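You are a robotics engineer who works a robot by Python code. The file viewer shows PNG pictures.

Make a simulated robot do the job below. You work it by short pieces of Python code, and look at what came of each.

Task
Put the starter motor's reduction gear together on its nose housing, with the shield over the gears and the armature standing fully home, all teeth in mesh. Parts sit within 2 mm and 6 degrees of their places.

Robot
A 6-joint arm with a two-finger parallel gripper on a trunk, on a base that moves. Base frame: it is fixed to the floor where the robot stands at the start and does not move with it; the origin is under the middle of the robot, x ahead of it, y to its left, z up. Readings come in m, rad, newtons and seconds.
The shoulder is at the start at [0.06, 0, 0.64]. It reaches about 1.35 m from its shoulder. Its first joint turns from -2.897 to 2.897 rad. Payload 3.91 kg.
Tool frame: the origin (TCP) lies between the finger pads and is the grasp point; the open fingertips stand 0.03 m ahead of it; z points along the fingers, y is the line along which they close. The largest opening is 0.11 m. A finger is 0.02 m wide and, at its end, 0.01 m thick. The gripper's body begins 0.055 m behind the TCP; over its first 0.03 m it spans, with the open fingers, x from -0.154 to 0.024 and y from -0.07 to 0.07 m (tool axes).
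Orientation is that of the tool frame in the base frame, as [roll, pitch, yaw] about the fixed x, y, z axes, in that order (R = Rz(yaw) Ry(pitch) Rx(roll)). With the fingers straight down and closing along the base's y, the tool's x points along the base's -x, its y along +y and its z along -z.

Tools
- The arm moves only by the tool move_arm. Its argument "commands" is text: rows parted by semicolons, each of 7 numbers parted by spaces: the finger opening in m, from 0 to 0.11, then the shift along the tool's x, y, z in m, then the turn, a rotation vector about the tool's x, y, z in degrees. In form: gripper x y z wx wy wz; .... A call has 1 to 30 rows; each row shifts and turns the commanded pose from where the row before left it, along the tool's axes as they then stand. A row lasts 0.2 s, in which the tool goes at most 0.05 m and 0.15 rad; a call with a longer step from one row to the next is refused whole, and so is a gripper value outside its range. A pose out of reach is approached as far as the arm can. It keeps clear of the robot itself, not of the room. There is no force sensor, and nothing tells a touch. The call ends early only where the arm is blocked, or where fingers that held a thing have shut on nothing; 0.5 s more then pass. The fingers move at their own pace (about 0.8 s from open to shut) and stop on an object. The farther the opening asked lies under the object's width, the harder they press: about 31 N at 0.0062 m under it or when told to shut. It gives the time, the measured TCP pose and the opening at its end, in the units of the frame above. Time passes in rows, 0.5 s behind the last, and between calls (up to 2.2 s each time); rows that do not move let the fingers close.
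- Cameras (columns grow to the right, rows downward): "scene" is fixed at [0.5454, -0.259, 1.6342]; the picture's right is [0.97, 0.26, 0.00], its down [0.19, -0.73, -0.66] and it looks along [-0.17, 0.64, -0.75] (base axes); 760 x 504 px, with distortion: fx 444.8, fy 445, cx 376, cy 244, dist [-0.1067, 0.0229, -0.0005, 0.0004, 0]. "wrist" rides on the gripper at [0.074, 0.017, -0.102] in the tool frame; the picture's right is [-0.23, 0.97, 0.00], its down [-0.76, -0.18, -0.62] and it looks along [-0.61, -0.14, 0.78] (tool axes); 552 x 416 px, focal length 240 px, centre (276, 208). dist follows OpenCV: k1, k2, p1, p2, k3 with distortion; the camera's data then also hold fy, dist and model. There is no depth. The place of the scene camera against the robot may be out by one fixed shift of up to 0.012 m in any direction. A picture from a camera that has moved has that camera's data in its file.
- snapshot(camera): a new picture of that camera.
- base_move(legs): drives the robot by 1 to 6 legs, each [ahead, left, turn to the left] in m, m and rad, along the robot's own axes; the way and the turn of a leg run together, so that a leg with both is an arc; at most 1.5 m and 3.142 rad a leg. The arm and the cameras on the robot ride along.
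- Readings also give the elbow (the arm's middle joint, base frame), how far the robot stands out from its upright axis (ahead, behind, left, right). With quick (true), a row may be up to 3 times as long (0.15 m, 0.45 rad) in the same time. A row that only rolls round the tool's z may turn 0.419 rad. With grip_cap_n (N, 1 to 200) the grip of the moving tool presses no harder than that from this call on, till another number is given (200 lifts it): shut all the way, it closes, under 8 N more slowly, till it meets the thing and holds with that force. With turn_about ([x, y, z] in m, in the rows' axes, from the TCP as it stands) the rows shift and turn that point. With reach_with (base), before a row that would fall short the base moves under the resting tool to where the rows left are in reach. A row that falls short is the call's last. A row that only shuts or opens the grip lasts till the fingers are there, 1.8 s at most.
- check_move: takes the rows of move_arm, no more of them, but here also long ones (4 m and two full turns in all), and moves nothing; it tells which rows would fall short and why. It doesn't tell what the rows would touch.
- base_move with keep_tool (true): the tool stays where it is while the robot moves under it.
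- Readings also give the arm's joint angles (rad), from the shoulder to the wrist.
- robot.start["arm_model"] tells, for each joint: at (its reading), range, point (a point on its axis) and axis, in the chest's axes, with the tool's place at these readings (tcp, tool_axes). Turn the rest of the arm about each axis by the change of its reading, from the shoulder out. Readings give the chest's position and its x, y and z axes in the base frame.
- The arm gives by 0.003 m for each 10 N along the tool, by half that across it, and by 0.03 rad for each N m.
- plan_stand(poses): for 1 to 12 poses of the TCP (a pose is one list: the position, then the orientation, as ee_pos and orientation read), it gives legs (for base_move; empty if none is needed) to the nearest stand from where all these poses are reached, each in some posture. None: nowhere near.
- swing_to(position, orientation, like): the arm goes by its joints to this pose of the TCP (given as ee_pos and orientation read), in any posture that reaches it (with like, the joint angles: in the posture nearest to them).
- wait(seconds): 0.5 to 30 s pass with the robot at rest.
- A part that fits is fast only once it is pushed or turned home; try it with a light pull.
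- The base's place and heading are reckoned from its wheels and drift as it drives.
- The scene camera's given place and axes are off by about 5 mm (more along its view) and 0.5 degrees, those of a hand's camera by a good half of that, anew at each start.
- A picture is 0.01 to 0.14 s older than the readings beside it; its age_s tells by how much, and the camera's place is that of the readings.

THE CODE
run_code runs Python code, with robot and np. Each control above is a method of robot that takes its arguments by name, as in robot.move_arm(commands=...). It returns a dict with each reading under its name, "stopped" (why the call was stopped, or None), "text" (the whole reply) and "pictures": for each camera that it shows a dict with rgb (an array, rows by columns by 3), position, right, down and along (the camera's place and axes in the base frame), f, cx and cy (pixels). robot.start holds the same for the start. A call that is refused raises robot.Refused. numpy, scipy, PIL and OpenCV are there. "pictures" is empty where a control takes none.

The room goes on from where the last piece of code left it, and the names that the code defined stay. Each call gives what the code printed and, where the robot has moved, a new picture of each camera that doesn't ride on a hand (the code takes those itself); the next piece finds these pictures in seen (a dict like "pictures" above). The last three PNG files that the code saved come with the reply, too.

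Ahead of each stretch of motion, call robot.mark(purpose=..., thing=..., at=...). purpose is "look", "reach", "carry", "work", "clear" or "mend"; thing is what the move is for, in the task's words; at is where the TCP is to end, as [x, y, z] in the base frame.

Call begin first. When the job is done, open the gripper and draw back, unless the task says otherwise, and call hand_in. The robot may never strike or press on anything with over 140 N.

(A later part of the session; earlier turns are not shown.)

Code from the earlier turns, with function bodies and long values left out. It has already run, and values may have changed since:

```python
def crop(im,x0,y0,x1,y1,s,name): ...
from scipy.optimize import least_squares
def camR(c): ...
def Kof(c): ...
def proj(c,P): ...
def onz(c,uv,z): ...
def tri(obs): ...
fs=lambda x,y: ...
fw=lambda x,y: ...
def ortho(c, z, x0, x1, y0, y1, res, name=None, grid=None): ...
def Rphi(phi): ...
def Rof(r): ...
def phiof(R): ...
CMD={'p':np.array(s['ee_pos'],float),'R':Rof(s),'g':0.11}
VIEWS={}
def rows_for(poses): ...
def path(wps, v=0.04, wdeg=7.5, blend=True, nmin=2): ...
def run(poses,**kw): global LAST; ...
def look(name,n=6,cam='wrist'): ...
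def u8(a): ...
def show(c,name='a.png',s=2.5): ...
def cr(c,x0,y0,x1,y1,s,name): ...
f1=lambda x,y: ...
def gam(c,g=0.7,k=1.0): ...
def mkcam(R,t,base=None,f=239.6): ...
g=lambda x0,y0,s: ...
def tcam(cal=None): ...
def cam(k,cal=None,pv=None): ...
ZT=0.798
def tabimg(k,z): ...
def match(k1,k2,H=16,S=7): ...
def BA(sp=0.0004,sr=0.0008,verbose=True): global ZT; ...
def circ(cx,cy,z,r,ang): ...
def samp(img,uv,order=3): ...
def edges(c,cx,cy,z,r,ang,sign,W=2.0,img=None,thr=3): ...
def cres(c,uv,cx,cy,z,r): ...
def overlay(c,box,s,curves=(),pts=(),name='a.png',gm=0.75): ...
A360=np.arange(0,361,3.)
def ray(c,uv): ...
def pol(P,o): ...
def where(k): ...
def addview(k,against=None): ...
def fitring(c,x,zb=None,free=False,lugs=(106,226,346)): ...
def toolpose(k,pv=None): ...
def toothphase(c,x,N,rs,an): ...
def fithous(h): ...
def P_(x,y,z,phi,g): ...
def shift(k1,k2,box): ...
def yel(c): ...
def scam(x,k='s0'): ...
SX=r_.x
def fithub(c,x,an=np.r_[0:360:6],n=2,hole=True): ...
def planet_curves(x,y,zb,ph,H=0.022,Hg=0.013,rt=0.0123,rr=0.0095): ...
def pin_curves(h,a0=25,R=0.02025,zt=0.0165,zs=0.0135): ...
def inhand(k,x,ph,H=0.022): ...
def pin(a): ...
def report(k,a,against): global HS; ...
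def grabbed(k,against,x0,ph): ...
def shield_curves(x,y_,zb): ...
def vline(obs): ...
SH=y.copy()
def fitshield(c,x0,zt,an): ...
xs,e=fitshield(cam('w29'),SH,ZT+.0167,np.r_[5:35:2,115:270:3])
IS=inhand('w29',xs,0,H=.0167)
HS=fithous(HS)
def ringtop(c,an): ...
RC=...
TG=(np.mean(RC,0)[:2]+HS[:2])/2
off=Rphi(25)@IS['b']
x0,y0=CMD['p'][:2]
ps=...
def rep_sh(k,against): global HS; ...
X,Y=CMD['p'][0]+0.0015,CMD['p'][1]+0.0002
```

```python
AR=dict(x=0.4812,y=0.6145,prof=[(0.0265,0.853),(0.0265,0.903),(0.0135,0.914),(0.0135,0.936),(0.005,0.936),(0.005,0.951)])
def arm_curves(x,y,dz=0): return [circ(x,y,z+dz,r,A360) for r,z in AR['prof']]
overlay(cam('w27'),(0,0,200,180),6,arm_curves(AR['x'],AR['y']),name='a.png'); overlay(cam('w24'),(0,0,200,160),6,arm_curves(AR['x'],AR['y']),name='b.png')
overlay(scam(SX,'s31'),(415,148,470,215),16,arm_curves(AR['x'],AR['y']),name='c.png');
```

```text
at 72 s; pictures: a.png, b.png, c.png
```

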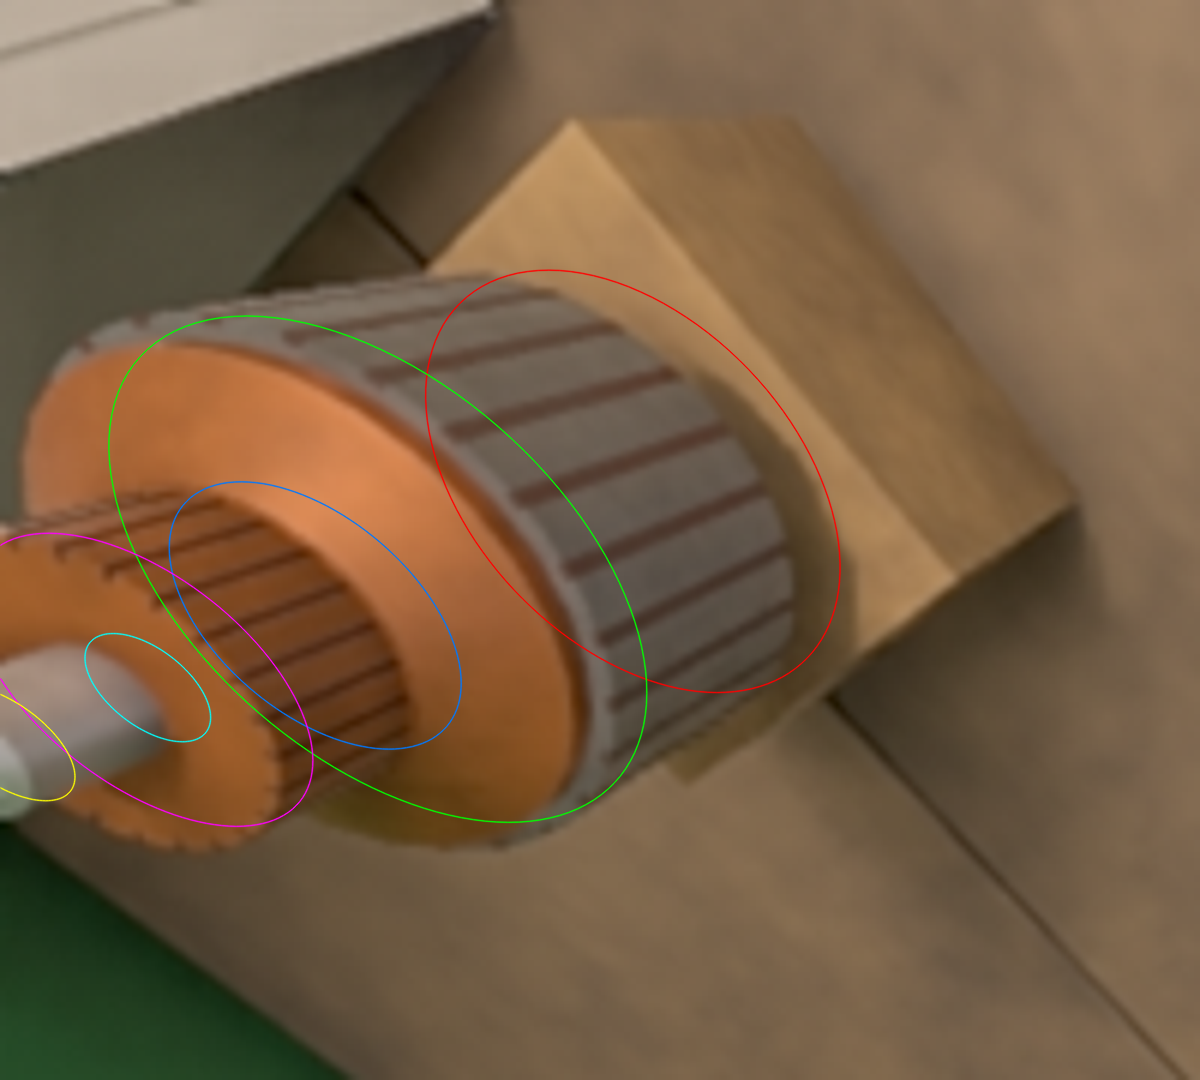

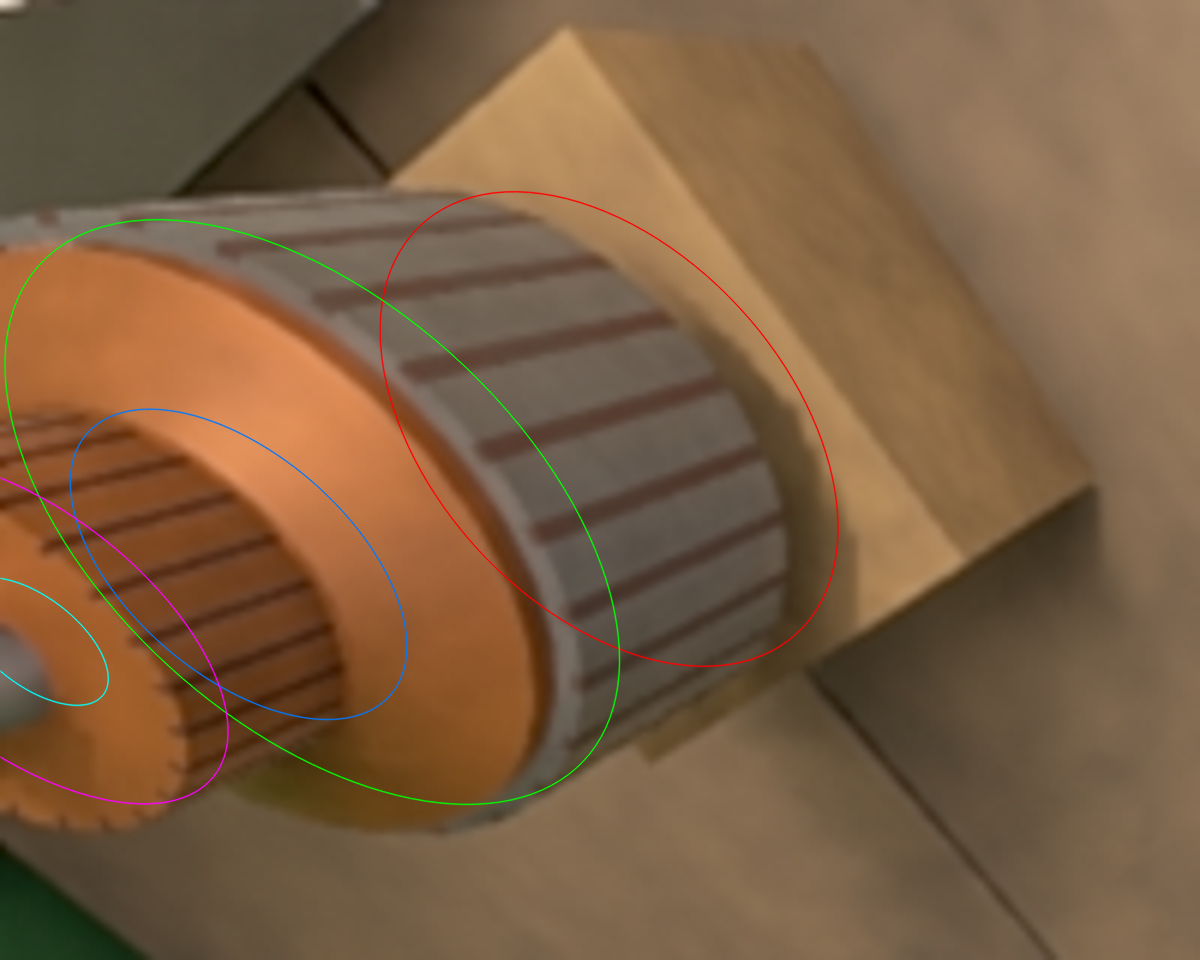

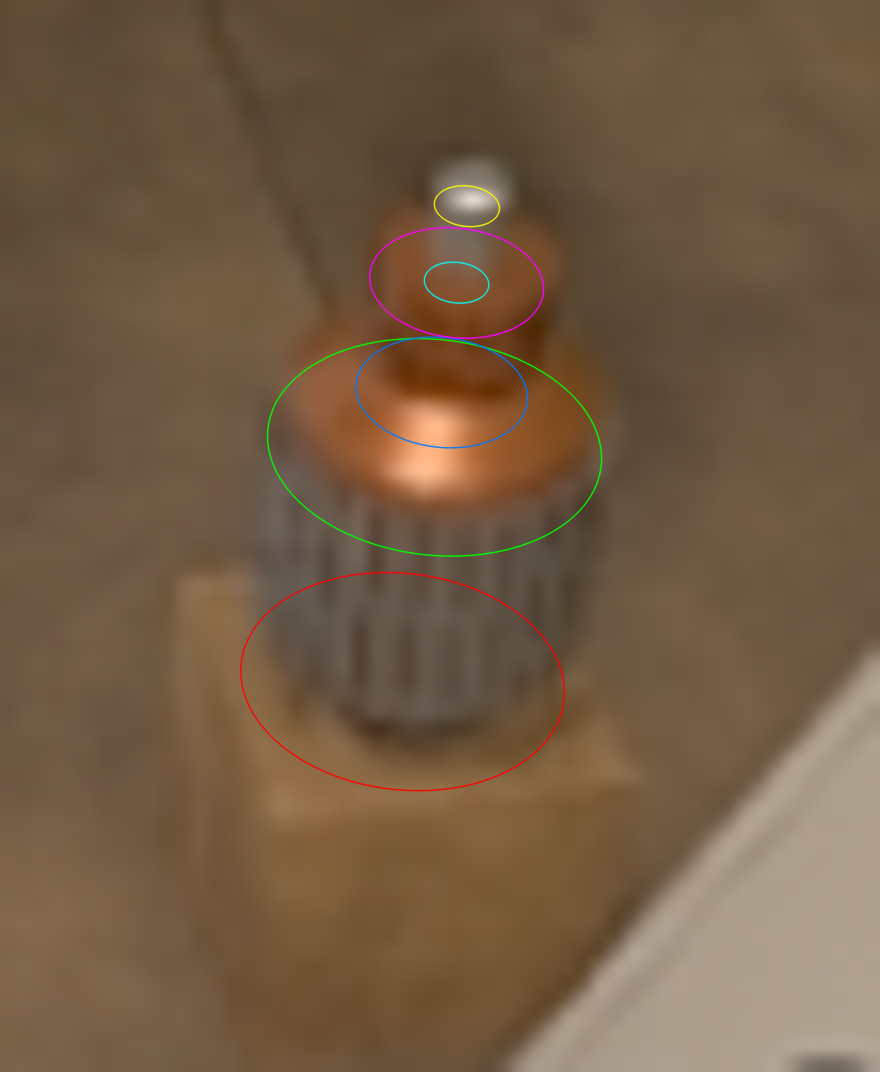

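```python
g6_=g(0,0,6); g25=g(0,0,2.5)
c27=cam('w27'); c24=cam('w24'); c10=cam('w10')
U=lambda f,l:np.array([f(*p_) for p_ in l])
# params: x,y,R,zb,zt,rc,zc0,zc1
OB=[(c27,U(g6_,[(553,292),(617,325),(677,372),(727,428),(767,488),(790,548),(794,602)]),3,2),
    (c24,U(g6_,[(540,218),(608,262),(670,318),(722,382),(760,450),(783,518),(788,580)]),3,2),
    (c10,U(g25,[(866,38),(868,100),(880,150)]),3,2),
    (c27,U(g6_,[(300,335),(378,372),(458,430),(526,494),(578,568),(607,640),(617,705),(612,757),(85,343),(500,847)]),4,2),
    (c24,U(g6_,[(232,246),(325,297),(413,367),(490,446),(545,530),(577,612),(585,683),(440,833)]),4,2),
    (c10,U(g25,[(971,33),(966,127),(979,204),(1009,261),(1053,299),(1107,320),(1170,325)]),4,2),
    (c27,U(g6_,[(220,497),(308,547),(375,622),(411,692)]),6,5),(c24,U(g6_,[(135,430),(232,495),(310,580),(343,667)]),6,5),(c10,U(g25,[(1226,15),(1211,80),(1209,133),(1220,175)]),6,5),
    (c27,U(g6_,[(60,549),(108,571),(158,602),(245,683),(266,718),(280,757),(278,792),(200,853),(110,830)]),7,5),(c24,U(g6_,[(45,548),(93,595),(133,640),(165,686),(185,730),(188,765),(100,831),(25,813)]),7,5)]
r_=least_squares(lambda a:np.concatenate([cres(c,e,a[0],a[1],a[i],a[j]) for c,e,i,j in OB]),[.4812,.6145,.027,.868,.912,.014,.924,.941],x_scale=1e-3); AM=r_.x; print(AM*1e3,np.std(r_.fun))
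print('slots',pol(onz(c27,OB[0][1],AM[3]),AM)[1],pol(onz(c27,OB[3][1],AM[4]),AM)[1],pol(onz(c10,OB[5][1],AM[4]),AM)[1])
print('comm',pol(onz(c27,OB[9][1],AM[7]),AM)[1])
P,_=tri([(c27,g6_(958,579)),(c24,g6_(967,560)),(cam('w1'),g25(532,437))]); print('block top',P,_)
d=ray(c27,g6_(573,119)); Pb=onz(c27,g6_(795,120),ZT); t=((Pb-c27['position'])[:2]@d[:2])/(d[:2]@d[:2]); print(Pb,c27['position']+t*d)
AR=dict(x=AM[0],y=AM[1],prof=[(AM[2],AM[3]),(AM[2],AM[4]),(AM[5],AM[6]),(AM[5],AM[7]),(0.006,AM[7]),(0.005,0.955)])
overlay(cam('w27'),(0,0,200,180),6,arm_curves(AR['x'],AR['y']),name='a.png')
overlay(scam(SX,'s31'),(415,148,470,215),16,arm_curves(AR['x'],AR['y']),name='c.png');
```

```text
[480.326  614.1515  27.1543 869.9092 910.8374  13.9966 923.6454 941.7973] 0.24951125793117535
slots [243.12 228.2  213.03 197.93 182.8  167.97 153.35] [242.56 228.52 213.15 198.4  183.04 167.69 152.18 137.81 289.17  90.96] [ 2.74 17.73 33.18 48.62 64.15 79.56 94.91]
comm [242.17 228.14 213.01 181.75 169.3  154.46 138.23  83.84  52.52]
block top [0.4414 0.6291 0.8514] [array([ 0.23, -0.44]), array([ 0.36, -0.17]), array([0.15, 0.59])]
[0.4657 0.5747 0.7986] [0.4657 0.5741 0.8545]
at 72 s; pictures: a.png, c.png
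```

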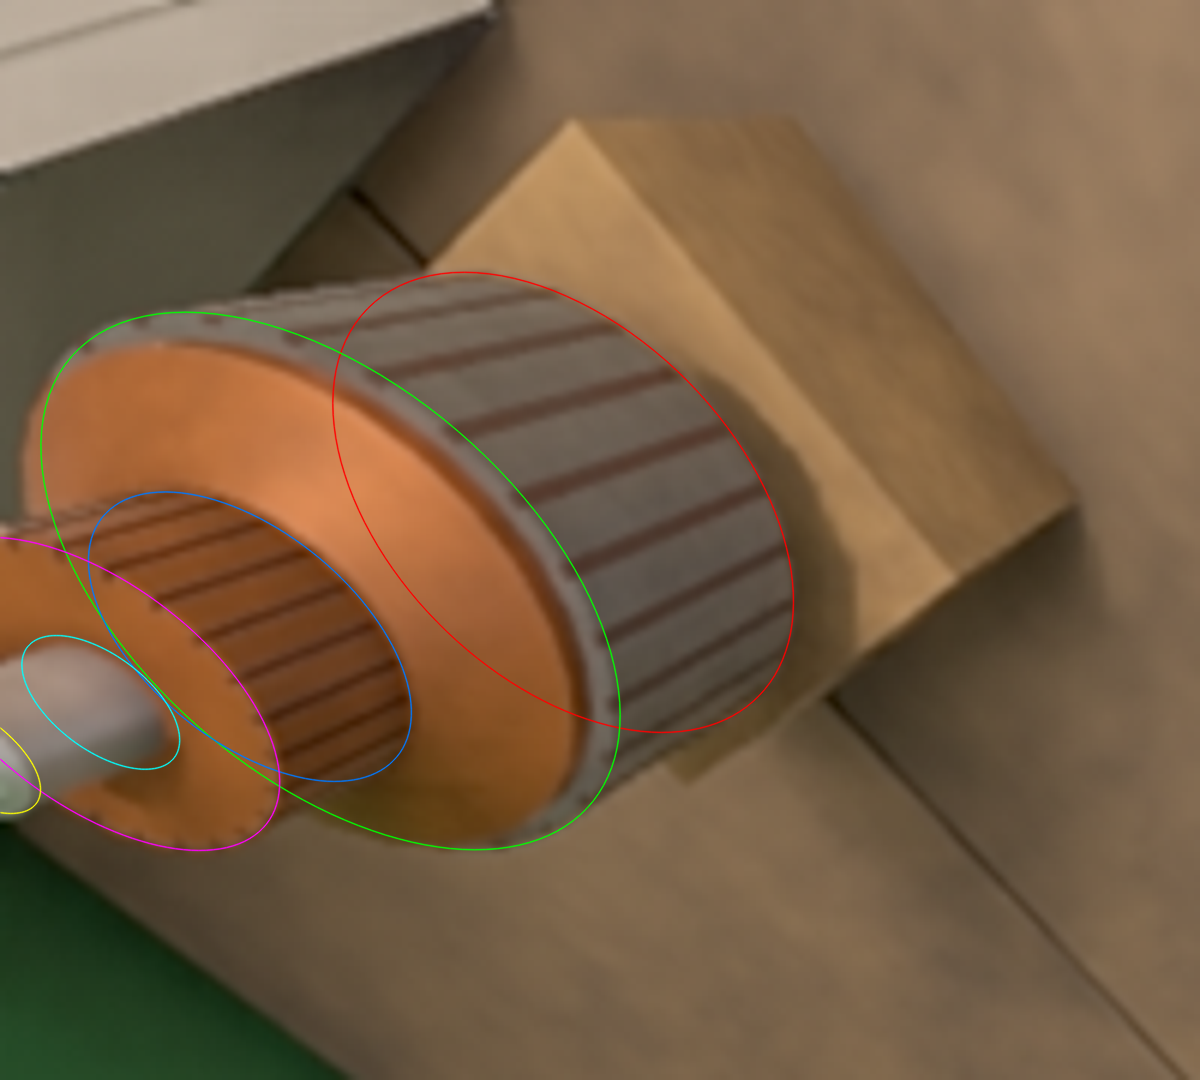

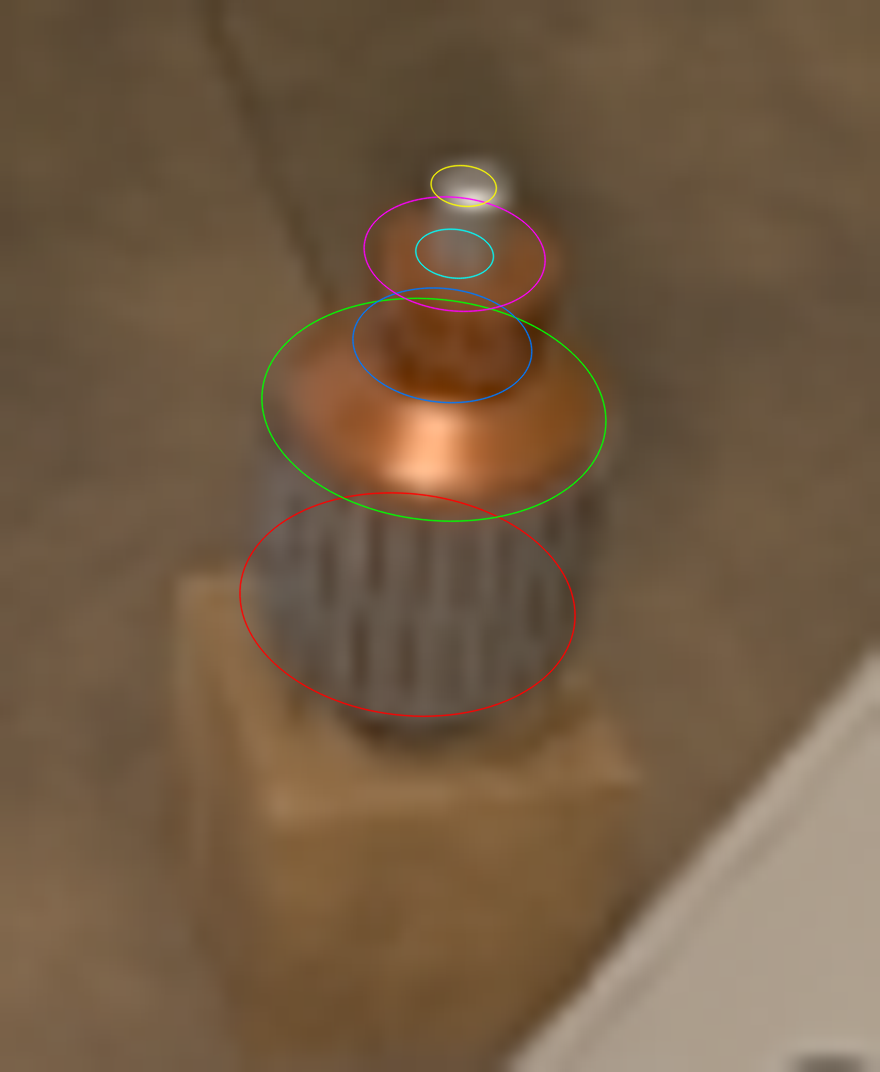

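```python
X,Y=CMD['p'][0]-0.0003,CMD['p'][1]+0.0007
robot.mark(purpose='clear',thing='shield',at=[round(X,4),round(Y,4),0.975])
r=run([P_(X,Y,0.9405,25,.02),P_(X,Y,0.9405,25,.02),P_(X,Y,0.9405,25,0.042),P_(X,Y,0.953,25,0.044),P_(X,Y,0.975,25,0.058)])
look('w32')
robot.mark(purpose='reach',thing='armature',at=[0.478,0.612,0.906])
XA,YA=AM[0]-0.003*np.cos(np.radians(40)),AM[1]-0.003*np.sin(np.radians(40))
ps=path([(0.37,0.643,1.005,29,0.074),(0.455,0.619,1.012,38,0.074),(XA,YA,1.0,40,0.074)],v=0.035)
print(len(ps),robot.check_move(commands=rows_for(ps))['text'])
r=run(ps)
c=look('w33'); addview('w32',['w1','w30','w31']); addview('w33',['w1','w2','w9','w10','w24','w27']); BA(0.0006,0.001,False); where('w33'); show(gam(c),'a.png'); HS=fithous(HS)
print('shield',fitshield(cam('w32'),HS,0.9081,np.r_[0:50:2,110:280:3]),HS)
overlay(cam('w33'),(210,85,350,225),8,arm_curves(AM[0],AM[1]),name='b.png');
overlay(cam('w32'),(205,70,355,220),7,shield_curves(HS[0],HS[1],0.8914)+[circ(HS[0],HS[1],HS[2],.043,A360)],name='c.png');
```

```text
t 73.9 stopped None pos [0.3282, 0.6538, 0.976] err mm [-1.96 -0.53  1.  ] phi 25.47 rot err deg [-0.18  0.04  0.47] w 0.0585
7 every row is in reach
t 75.7 stopped None pos [0.478, 0.6115, 1.0019] err mm [-0.03 -0.72  1.9 ] phi 40.31 rot err deg [-0.08  0.23  0.31] w 0.0735
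w32 {'w1': 60, 'w30': 60, 'w31': 60}
w33 {'w1': 60, 'w2': 60, 'w9': 60, 'w10': 60, 'w24': 60, 'w27': 60}
dt mm [ 1.499  -1.4288 -3.217 ] [0.2119 0.1614 0.5956] dr deg [0.3581 0.0652 0.1018] [0.0172 0.0179 0.0611] f 239.66483805964904 ZT 0.7987294646298126 0.0006044804121496804
w32 [-0.771  -0.0183 -0.2715] [-0.0699  0.045  -0.0608]
w33 [-0.139   0.2513 -1.1253] [-0.0114  0.0028  0.0182]
w33 TCP [0.478  0.6127 1.0012] -cmd mm [-0.04  0.45  1.24] phi 40.33 tilt deg [-0.05  0.21 -0.  ] tip [0.4779 0.6126 0.9712]
shield (array([0.3296, 0.6553, 0.0407]), np.float64(0.35630191595660704)) [0.3296 0.6545 0.891  0.8832 0.0376 0.0433 0.0275]
at 76 s; pictures: scene, a.png, b.png, c.png
```

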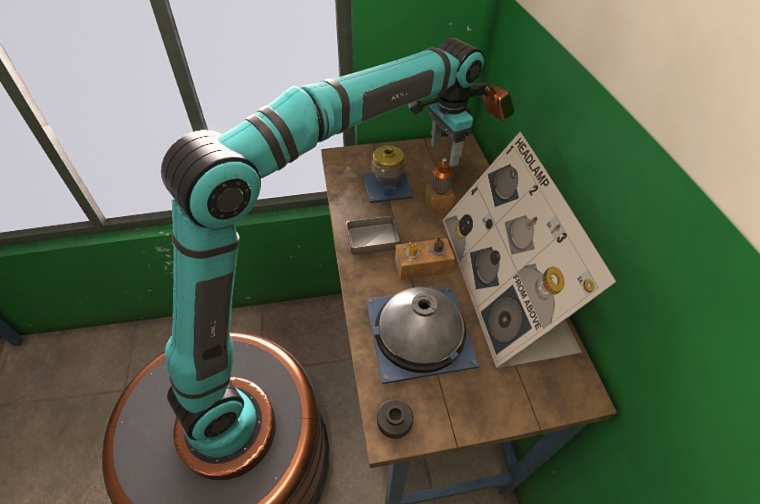

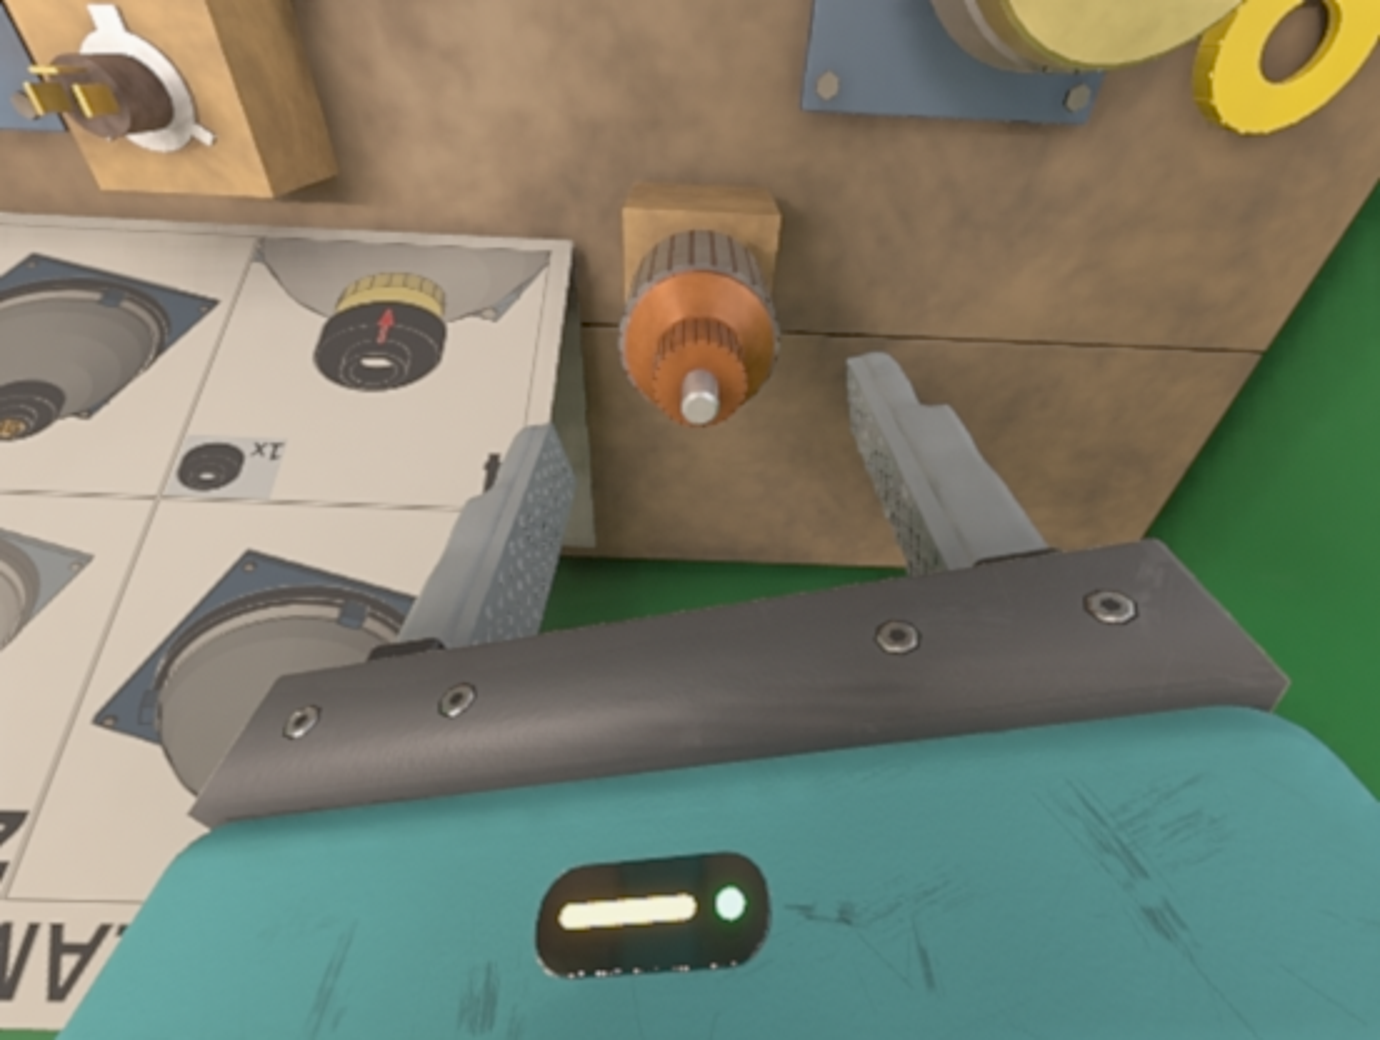

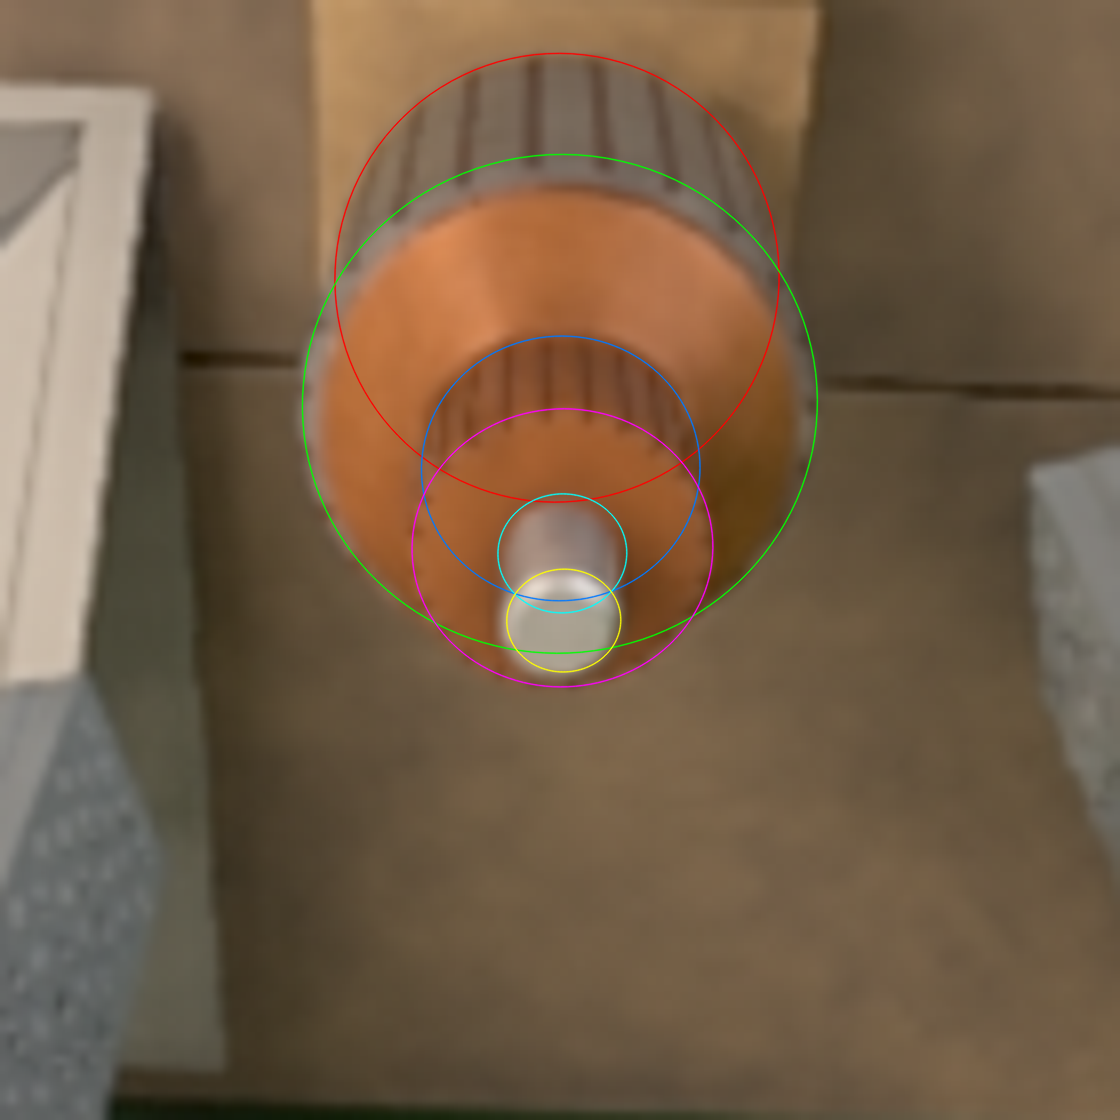

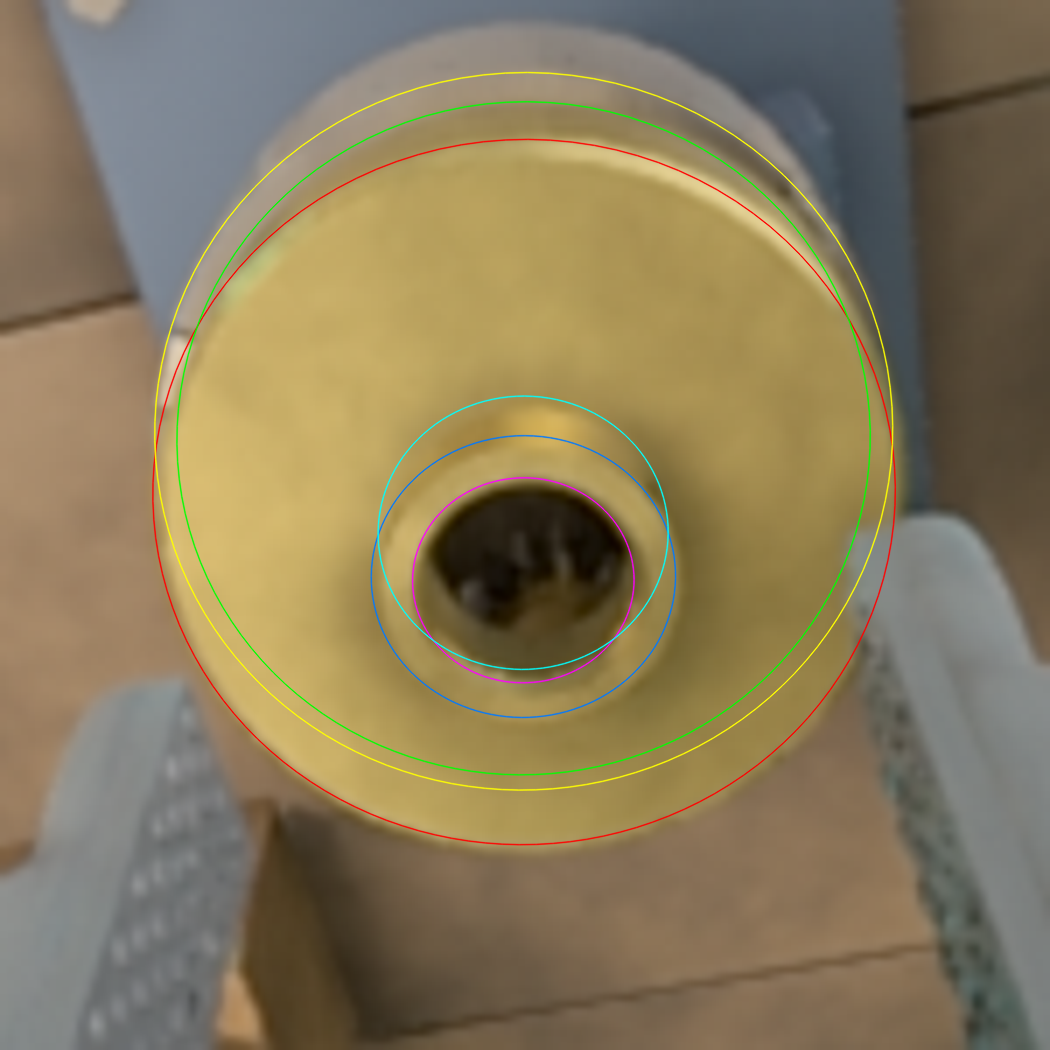

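```python
c33=cam('w33'); nm={id(c27):'w27',id(c24):'w24',id(c10):'w10'}
OB2=[(cam(nm[id(c)]),e,i,j) for c,e,i,j in OB]
red=lambda c:c['rgb'][...,0]-c['rgb'][...,2]
OB2+=[(c33,edges(c33,AM[0],AM[1],AM[3],AM[2],np.r_[155:260:4],1,1.5,img=red(c33)),3,2),(c33,edges(c33,AM[0],AM[1],AM[7],AM[5],np.r_[-20:75:5],-1,1.5,img=red(c33)),7,5),
      (c33,edges(c33,AM[0],AM[1],AM[4],AM[2],np.r_[280:325:4],-1,1.5),4,2),(c33,edges(c33,AM[0],AM[1],AM[6],AM[5],np.r_[165:250:5],1,1.5),6,5)]
r_=least_squares(lambda a:np.concatenate([cres(c,e,a[0]+a[8]*(a[i]-.89),a[1]+a[9]*(a[i]-.89),a[i],a[j]) for c,e,i,j in OB2]),np.r_[AM[:8],0,0],x_scale=1e-3,loss='soft_l1',f_scale=.2); print(r_.x*1e3,np.std(r_.fun))
AM=r_.x[:8]
d=ray(c33,g(210,85,8)(561,630)); t=((AM[:2]-c33['position'][:2])@d[:2])/(d[:2]@d[:2]); top=c33['position']+t*d; print('top',top)
assert top[2]<0.958 and np.hypot(*r_.x[8:])<0.03
X,Y=AM[0]-0.003*np.cos(np.radians(40))+0.0002,AM[1]-0.003*np.sin(np.radians(40))-0.0006
ps=path([(X,Y,0.9062,40,0.068)],v=0.025); ps.append((ps[-1][0],ps[-1][1],0.044))
r=run(ps,grip_cap_n=35)
look('w34'); addview('w34',['w1','w24','w27','w33']); BA(0.0006,0.001,False); where('w34'); show(gam(VIEWS['w34']),'a.png')
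overlay(cam('w34'),(190,95,370,275),6,arm_curves(AM[0],AM[1]),name='b.png');
```

```text
[480.3951 614.1384  27.1505 869.927  911.074   14.2474 923.9244 942.3348  -3.5092  -5.5069] 0.28250603115830214
top [0.4805 0.614  0.9565]
t 78.2 stopped None pos [0.4775, 0.6127, 0.9071] err mm [-0.8   1.09  0.9 ] phi 40.31 rot err deg [-0.23 -0.05  0.31] w 0.0533
w34 {'w1': 60, 'w24': 60, 'w27': 43, 'w33': 60}
dt mm [ 1.4427 -1.4758 -3.114 ] [0.2056 0.1598 0.5862] dr deg [0.3579 0.0642 0.0893] [0.0168 0.0176 0.0604] f 239.66109260520804 ZT 0.7987034350715809 0.0005993698041452834
w33 [-0.2087  0.3494 -1.1282] [-0.0124  0.0014  0.0165]
w34 [ 0.3454 -0.8118 -0.565 ] [ 0.0099 -0.0064  0.025 ]
w34 TCP [0.4781 0.6121 0.9065] -cmd mm [-0.18  0.46  0.25] phi 40.29 tilt deg [-0.21 -0.06  0.  ] tip [0.4782 0.612  0.8765]
at 78 s; pictures: scene, a.png, b.png
```

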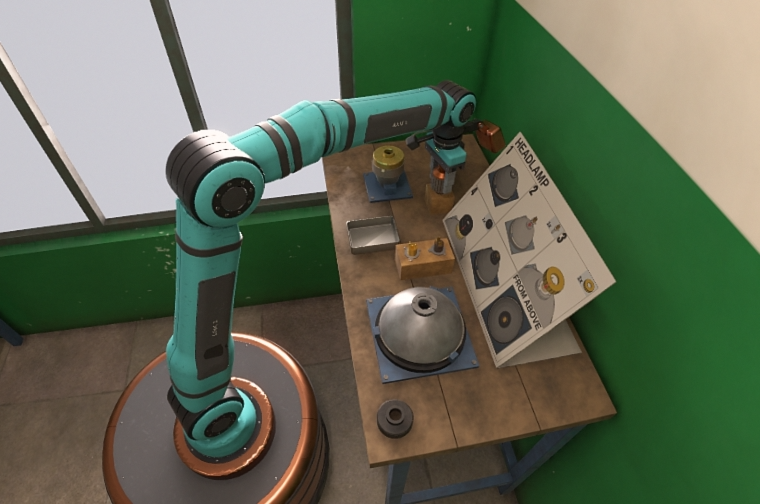

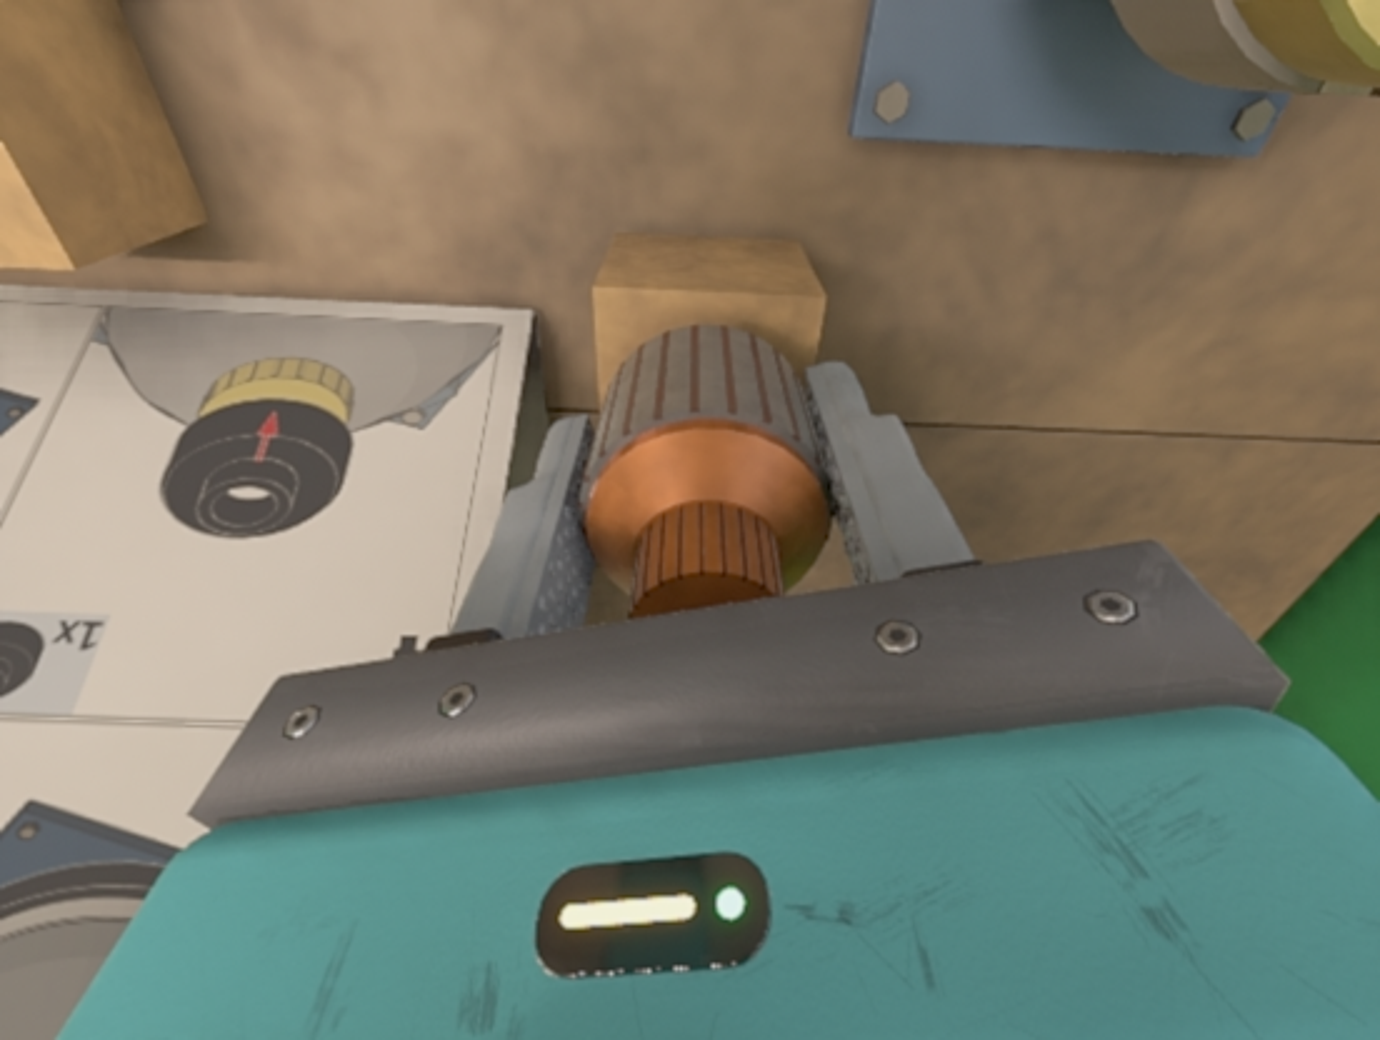

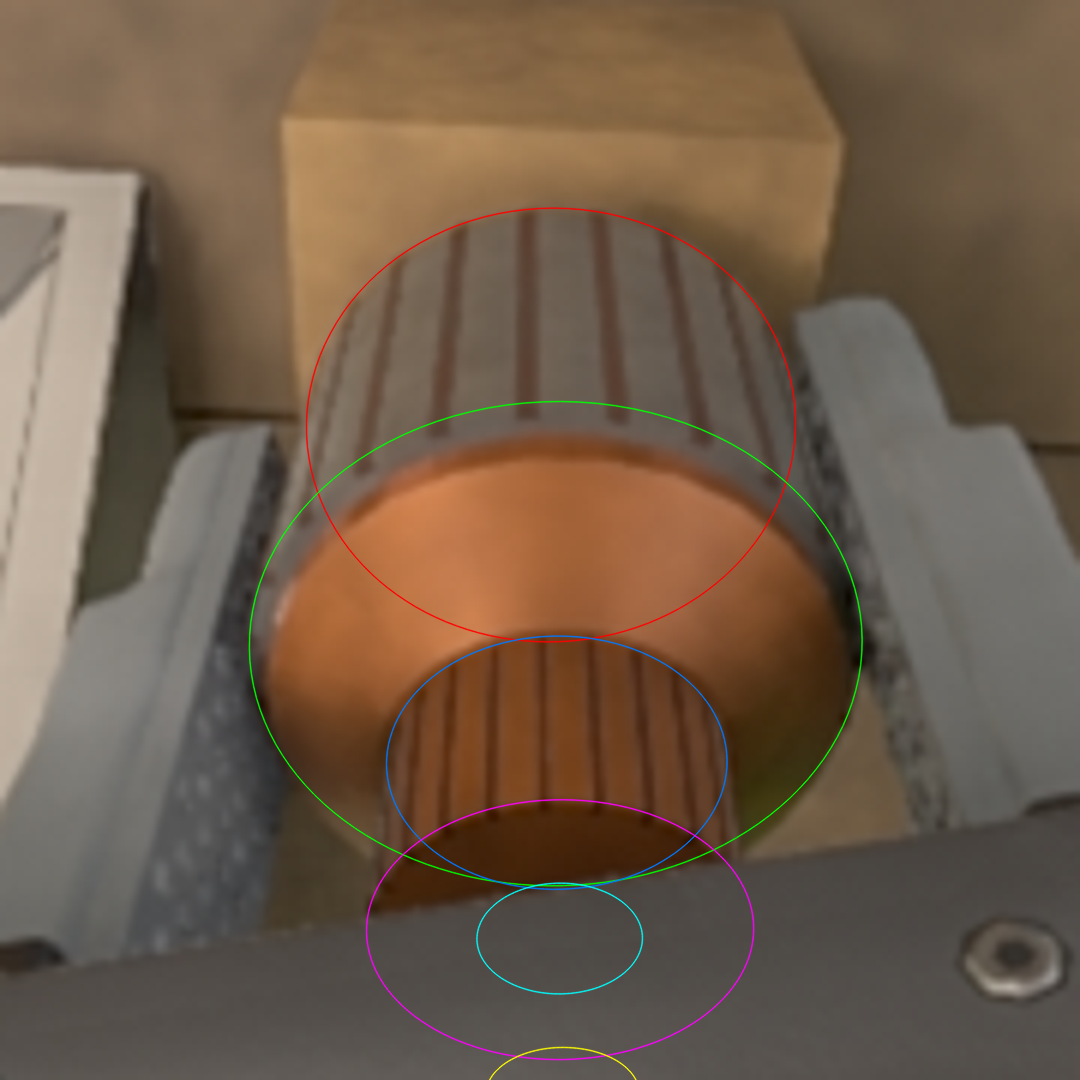

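```python
robot.mark(purpose='carry',thing='armature',at=[0.3273,0.6526,0.978])
X,Y=CMD['p'][:2]
ps=[P_(X,Y,z,40,0.044) for z in (0.911,0.922,0.938,0.956,0.976)]+[P_(X-.004,Y+.001,1.0,40,.044),P_(X-.015,Y+.004,1.025,40,.044),P_(X-.028,Y+.008,1.04,40,.044)]
r=run(ps)
look('w35',n=12); look('s35',n=12,cam='scene'); addview('w35',['w1','w27','w33']); BA(0.0006,0.001,False); where('w35'); show(gam(VIEWS['w35']),'a.png')
overlay(cam('w35'),(250,112,315,152),20,name='b.png'); cr(gam(VIEWS['s35']),405,105,475,215,11,'c.png')
print(shift('w34','w35',(262,160,305,235)))
```

```text
t 80.3 stopped None pos [0.4498, 0.6196, 1.0404] err mm [-0.5  -0.01  0.4 ] phi 40.31 rot err deg [-0.28 -0.08  0.31] w 0.0533
w35 {'w1': 60, 'w27': 60, 'w33': 60}
dt mm [ 1.4361 -1.4793 -3.1109] [0.1998 0.1561 0.5813] dr deg [0.3569 0.0653 0.0889] [0.0164 0.0174 0.0594] f 239.6485978799283 ZT 0.7987003372011443 0.0005978358592027853
w34 [ 0.3487 -0.8156 -0.5636] [ 0.0089 -0.0072  0.0237]
w35 [-0.0091  0.0095 -0.0505] [0.0164 0.014  0.0107]
w35 TCP [0.4492 0.6199 1.0407] -cmd mm [-1.1   0.33  0.7 ] phi 40.33 tilt deg [-0.3  -0.15  0.  ] tip [0.4493 0.6198 1.0107]
[ 0.1073 -0.1468]
at 80 s; pictures: scene, a.png, b.png, c.png
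```

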